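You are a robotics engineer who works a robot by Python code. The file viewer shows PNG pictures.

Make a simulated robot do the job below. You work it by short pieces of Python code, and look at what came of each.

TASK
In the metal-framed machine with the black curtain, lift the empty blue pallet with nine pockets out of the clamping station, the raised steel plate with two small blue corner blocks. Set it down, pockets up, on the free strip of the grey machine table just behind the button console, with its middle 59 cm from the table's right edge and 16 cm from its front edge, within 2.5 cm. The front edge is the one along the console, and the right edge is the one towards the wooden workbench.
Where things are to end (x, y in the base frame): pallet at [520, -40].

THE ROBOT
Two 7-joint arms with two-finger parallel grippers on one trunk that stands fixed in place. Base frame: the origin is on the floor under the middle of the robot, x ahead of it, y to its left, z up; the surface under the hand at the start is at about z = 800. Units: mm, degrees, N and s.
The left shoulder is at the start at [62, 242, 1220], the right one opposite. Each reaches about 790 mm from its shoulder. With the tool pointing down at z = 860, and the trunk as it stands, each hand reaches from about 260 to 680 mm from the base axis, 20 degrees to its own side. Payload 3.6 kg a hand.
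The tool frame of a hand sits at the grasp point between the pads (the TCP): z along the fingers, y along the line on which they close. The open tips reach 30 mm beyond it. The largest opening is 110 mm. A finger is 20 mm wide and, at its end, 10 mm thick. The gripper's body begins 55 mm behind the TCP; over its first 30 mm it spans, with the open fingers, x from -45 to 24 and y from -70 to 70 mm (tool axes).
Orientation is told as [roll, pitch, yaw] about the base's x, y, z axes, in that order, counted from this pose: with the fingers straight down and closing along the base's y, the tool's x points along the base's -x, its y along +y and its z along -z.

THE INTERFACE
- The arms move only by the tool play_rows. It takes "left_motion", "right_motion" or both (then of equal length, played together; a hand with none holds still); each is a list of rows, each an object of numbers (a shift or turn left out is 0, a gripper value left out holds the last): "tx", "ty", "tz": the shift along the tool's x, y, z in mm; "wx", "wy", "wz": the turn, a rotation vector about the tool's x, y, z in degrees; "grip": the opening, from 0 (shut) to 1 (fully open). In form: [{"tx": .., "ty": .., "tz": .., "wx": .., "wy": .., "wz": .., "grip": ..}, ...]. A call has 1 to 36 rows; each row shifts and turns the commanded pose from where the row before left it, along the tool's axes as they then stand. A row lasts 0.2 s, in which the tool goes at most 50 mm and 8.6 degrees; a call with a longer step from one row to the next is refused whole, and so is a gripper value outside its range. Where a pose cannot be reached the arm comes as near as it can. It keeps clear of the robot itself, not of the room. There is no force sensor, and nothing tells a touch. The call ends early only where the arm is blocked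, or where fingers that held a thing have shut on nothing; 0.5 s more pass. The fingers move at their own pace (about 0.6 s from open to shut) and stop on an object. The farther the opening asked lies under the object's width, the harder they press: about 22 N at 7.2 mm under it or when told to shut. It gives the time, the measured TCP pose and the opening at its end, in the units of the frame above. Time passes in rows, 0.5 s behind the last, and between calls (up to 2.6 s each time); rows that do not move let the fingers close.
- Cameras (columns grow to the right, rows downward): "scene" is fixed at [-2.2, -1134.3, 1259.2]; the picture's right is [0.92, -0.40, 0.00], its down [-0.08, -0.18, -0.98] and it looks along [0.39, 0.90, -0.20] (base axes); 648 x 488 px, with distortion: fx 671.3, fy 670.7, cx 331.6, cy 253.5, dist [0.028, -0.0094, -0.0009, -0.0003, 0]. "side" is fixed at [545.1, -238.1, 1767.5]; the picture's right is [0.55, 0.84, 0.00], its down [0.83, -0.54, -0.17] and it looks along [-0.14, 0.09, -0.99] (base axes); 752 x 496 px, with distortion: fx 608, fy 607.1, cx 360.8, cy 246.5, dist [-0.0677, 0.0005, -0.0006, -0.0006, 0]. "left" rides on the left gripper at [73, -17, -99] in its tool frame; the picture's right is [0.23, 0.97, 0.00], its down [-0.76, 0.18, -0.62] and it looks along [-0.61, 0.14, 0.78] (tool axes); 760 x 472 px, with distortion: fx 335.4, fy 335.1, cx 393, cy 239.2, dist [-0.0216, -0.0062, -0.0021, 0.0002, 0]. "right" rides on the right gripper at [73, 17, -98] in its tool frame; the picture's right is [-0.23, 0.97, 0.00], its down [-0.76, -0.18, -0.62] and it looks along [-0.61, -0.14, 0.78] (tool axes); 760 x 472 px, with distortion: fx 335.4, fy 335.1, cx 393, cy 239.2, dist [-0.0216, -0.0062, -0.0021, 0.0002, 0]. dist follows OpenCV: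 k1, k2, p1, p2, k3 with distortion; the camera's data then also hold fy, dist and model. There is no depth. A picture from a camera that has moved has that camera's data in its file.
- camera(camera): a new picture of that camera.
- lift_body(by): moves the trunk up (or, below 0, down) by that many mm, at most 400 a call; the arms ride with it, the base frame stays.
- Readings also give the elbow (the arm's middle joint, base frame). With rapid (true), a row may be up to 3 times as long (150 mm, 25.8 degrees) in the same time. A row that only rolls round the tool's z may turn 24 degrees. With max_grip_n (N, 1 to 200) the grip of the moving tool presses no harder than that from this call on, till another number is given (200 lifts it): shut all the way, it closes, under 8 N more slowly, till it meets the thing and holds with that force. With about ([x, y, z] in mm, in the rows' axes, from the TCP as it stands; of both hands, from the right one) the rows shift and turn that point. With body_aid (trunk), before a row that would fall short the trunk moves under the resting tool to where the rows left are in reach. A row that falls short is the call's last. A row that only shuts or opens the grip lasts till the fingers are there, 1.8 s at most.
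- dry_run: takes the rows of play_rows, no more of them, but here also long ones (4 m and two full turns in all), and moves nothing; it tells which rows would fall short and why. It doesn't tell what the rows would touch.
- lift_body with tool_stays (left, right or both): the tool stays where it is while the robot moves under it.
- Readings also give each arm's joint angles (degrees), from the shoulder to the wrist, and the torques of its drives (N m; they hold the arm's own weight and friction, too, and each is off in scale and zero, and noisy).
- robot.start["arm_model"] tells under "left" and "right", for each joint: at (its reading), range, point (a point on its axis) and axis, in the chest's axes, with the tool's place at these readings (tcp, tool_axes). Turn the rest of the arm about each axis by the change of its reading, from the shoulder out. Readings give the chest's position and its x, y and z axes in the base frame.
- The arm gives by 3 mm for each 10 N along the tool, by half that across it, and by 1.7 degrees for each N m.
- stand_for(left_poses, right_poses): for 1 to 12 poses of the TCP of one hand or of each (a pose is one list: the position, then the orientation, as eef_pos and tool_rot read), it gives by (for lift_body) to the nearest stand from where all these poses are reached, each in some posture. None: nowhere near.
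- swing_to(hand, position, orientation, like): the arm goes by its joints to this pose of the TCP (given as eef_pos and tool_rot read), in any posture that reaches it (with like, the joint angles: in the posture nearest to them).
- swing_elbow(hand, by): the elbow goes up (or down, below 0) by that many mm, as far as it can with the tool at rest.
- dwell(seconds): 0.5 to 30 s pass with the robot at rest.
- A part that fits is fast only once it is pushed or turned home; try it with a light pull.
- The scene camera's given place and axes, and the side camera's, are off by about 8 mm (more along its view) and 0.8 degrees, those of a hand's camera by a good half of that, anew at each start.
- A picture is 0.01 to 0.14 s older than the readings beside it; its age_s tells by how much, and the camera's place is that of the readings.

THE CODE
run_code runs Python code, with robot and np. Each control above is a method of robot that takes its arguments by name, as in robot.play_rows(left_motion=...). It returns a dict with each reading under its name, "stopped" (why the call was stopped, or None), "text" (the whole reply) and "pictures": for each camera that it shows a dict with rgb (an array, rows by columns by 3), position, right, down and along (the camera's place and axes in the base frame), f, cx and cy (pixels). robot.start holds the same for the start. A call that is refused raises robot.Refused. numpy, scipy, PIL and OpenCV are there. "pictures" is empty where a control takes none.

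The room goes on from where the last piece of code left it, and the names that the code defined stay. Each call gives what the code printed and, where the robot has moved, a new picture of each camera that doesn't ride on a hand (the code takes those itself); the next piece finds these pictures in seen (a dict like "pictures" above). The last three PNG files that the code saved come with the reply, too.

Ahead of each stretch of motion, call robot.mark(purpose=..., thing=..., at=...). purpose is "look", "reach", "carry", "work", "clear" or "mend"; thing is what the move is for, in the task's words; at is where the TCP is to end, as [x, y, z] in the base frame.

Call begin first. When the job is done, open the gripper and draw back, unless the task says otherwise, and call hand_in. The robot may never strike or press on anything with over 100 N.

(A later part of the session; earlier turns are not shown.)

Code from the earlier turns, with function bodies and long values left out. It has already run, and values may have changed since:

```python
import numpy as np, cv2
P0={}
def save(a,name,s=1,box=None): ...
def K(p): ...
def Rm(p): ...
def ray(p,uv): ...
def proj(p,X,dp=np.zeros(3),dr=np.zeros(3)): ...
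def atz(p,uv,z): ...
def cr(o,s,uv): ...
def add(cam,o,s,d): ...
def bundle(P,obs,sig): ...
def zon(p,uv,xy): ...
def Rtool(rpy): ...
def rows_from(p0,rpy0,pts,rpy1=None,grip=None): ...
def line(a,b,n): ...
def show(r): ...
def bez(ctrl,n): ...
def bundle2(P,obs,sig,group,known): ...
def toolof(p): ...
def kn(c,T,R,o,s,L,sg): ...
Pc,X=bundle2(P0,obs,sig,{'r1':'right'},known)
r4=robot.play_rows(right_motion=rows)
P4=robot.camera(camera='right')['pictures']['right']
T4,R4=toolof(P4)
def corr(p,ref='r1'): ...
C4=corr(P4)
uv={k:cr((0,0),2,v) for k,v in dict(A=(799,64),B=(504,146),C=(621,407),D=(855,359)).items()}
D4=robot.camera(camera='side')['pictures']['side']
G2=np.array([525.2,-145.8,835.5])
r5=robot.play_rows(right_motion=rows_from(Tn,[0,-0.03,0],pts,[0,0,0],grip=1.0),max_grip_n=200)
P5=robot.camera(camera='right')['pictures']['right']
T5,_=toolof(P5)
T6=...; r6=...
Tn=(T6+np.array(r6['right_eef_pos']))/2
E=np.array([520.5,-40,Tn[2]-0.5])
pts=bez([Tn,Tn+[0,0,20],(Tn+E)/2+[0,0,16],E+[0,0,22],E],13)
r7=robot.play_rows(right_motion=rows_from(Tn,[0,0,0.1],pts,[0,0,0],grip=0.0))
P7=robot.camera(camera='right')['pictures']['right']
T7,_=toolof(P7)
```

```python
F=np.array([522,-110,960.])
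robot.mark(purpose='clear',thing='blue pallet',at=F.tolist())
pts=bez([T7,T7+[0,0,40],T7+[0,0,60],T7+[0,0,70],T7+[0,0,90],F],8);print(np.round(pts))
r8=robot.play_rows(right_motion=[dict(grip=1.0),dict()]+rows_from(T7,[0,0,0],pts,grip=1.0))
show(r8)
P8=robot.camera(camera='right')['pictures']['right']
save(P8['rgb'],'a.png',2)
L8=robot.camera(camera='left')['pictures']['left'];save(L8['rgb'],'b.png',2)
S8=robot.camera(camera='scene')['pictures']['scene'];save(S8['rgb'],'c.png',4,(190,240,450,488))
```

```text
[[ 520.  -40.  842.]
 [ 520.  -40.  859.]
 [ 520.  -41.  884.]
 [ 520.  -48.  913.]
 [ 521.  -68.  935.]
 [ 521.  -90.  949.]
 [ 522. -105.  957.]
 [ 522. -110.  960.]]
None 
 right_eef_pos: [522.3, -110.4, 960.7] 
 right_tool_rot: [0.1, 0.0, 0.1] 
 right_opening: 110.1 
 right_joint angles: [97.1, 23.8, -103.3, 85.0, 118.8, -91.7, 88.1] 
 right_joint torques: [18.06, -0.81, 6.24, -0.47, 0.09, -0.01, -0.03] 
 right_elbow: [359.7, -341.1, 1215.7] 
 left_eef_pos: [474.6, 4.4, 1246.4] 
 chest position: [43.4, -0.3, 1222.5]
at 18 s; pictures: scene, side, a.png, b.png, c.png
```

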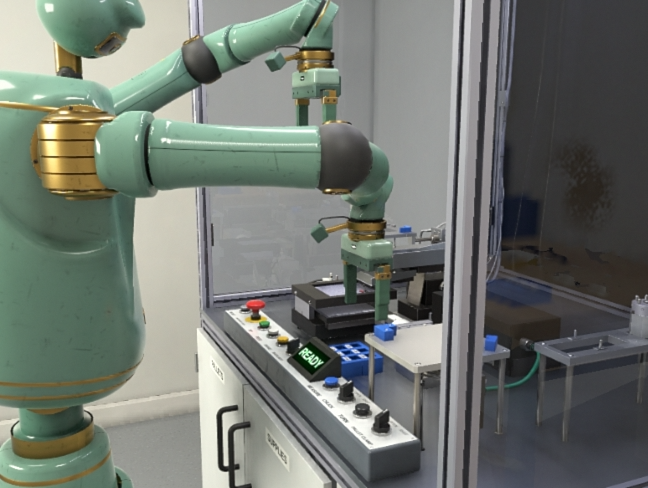

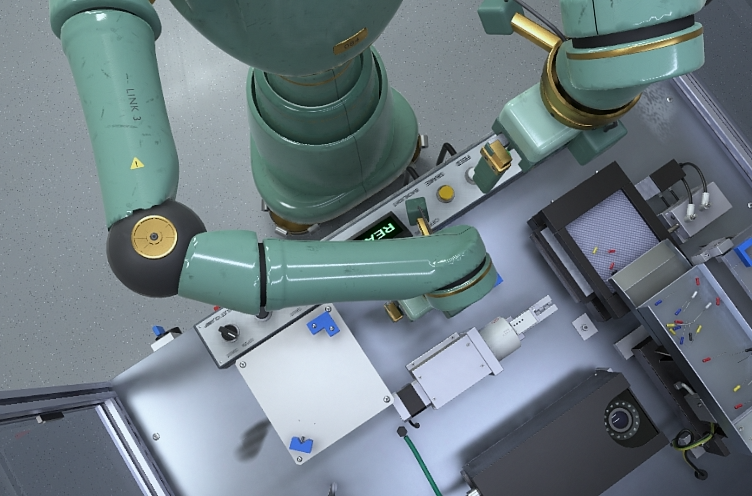

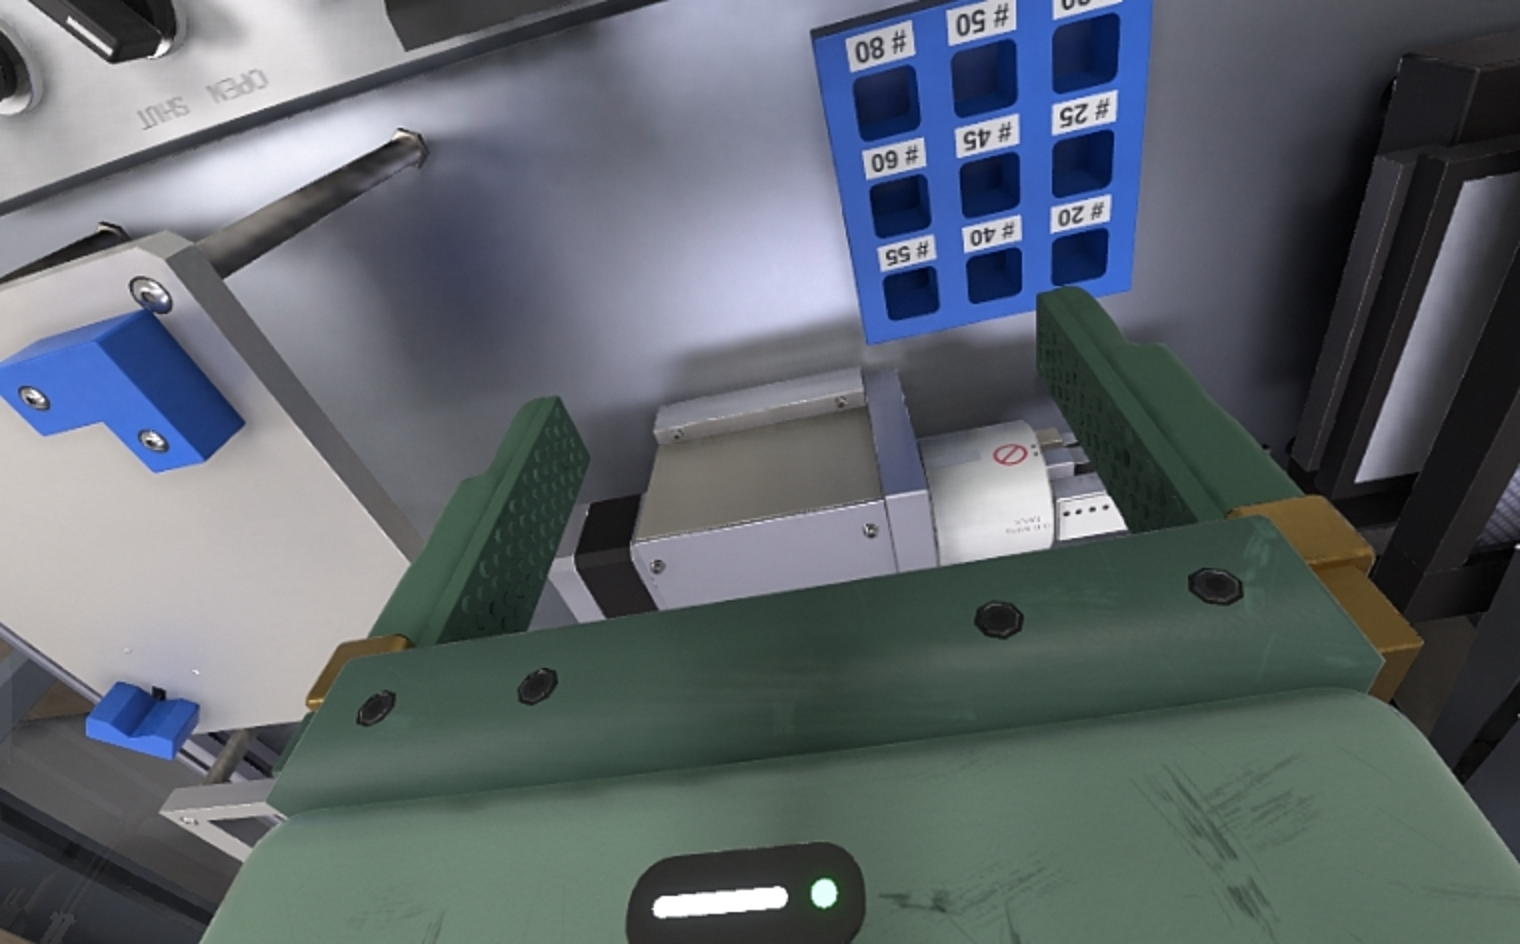

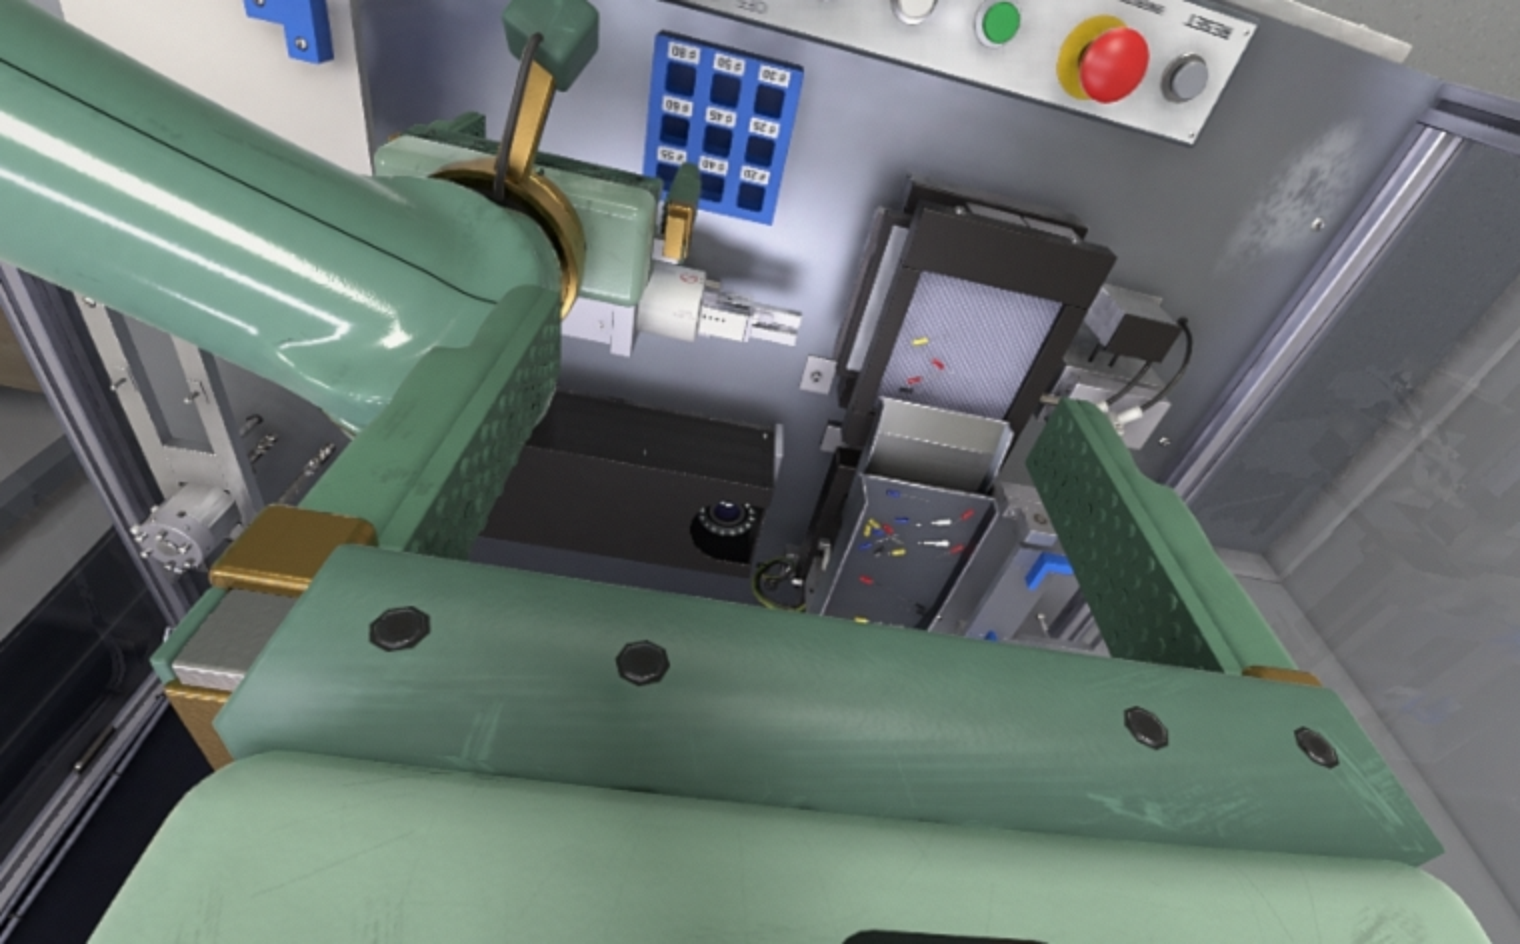

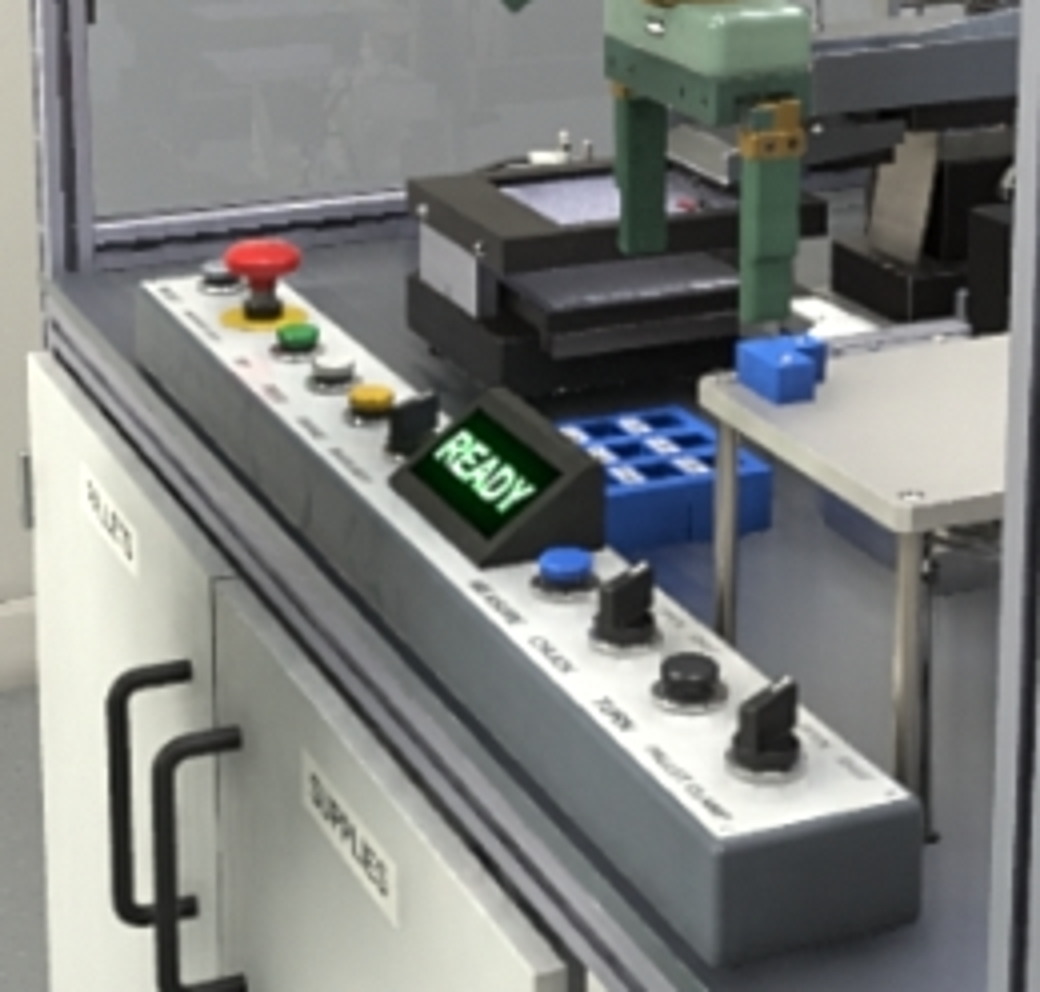

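```python
for nm,C,pp in [('right',corr(P8),[(813,42),(1131,290)]),('left',corr(L8,'left'),[(655,39),(772,225)])]:
    print(nm,np.mean([atz(C,cr((0,0),2,v),828) for v in pp],0).round(1))
print('front edge',atz(Pc['right'],cr((170,0),4,(300,40)),800).round(1),'inner side of right rail',atz(Pc['right'],cr((170,0),4,(178,185)),800).round(1))
```

```text
right [520.5 -41.1 828. ]
left [519.  -41.3 828. ]
front edge [ 361.5 -527.2  800. ] inner side of right rail [ 391.4 -591.8  800. ]
at 18 s; pictures: none, as the robot has not moved
```

Request:
hand_in()

```text
Handed in.
```

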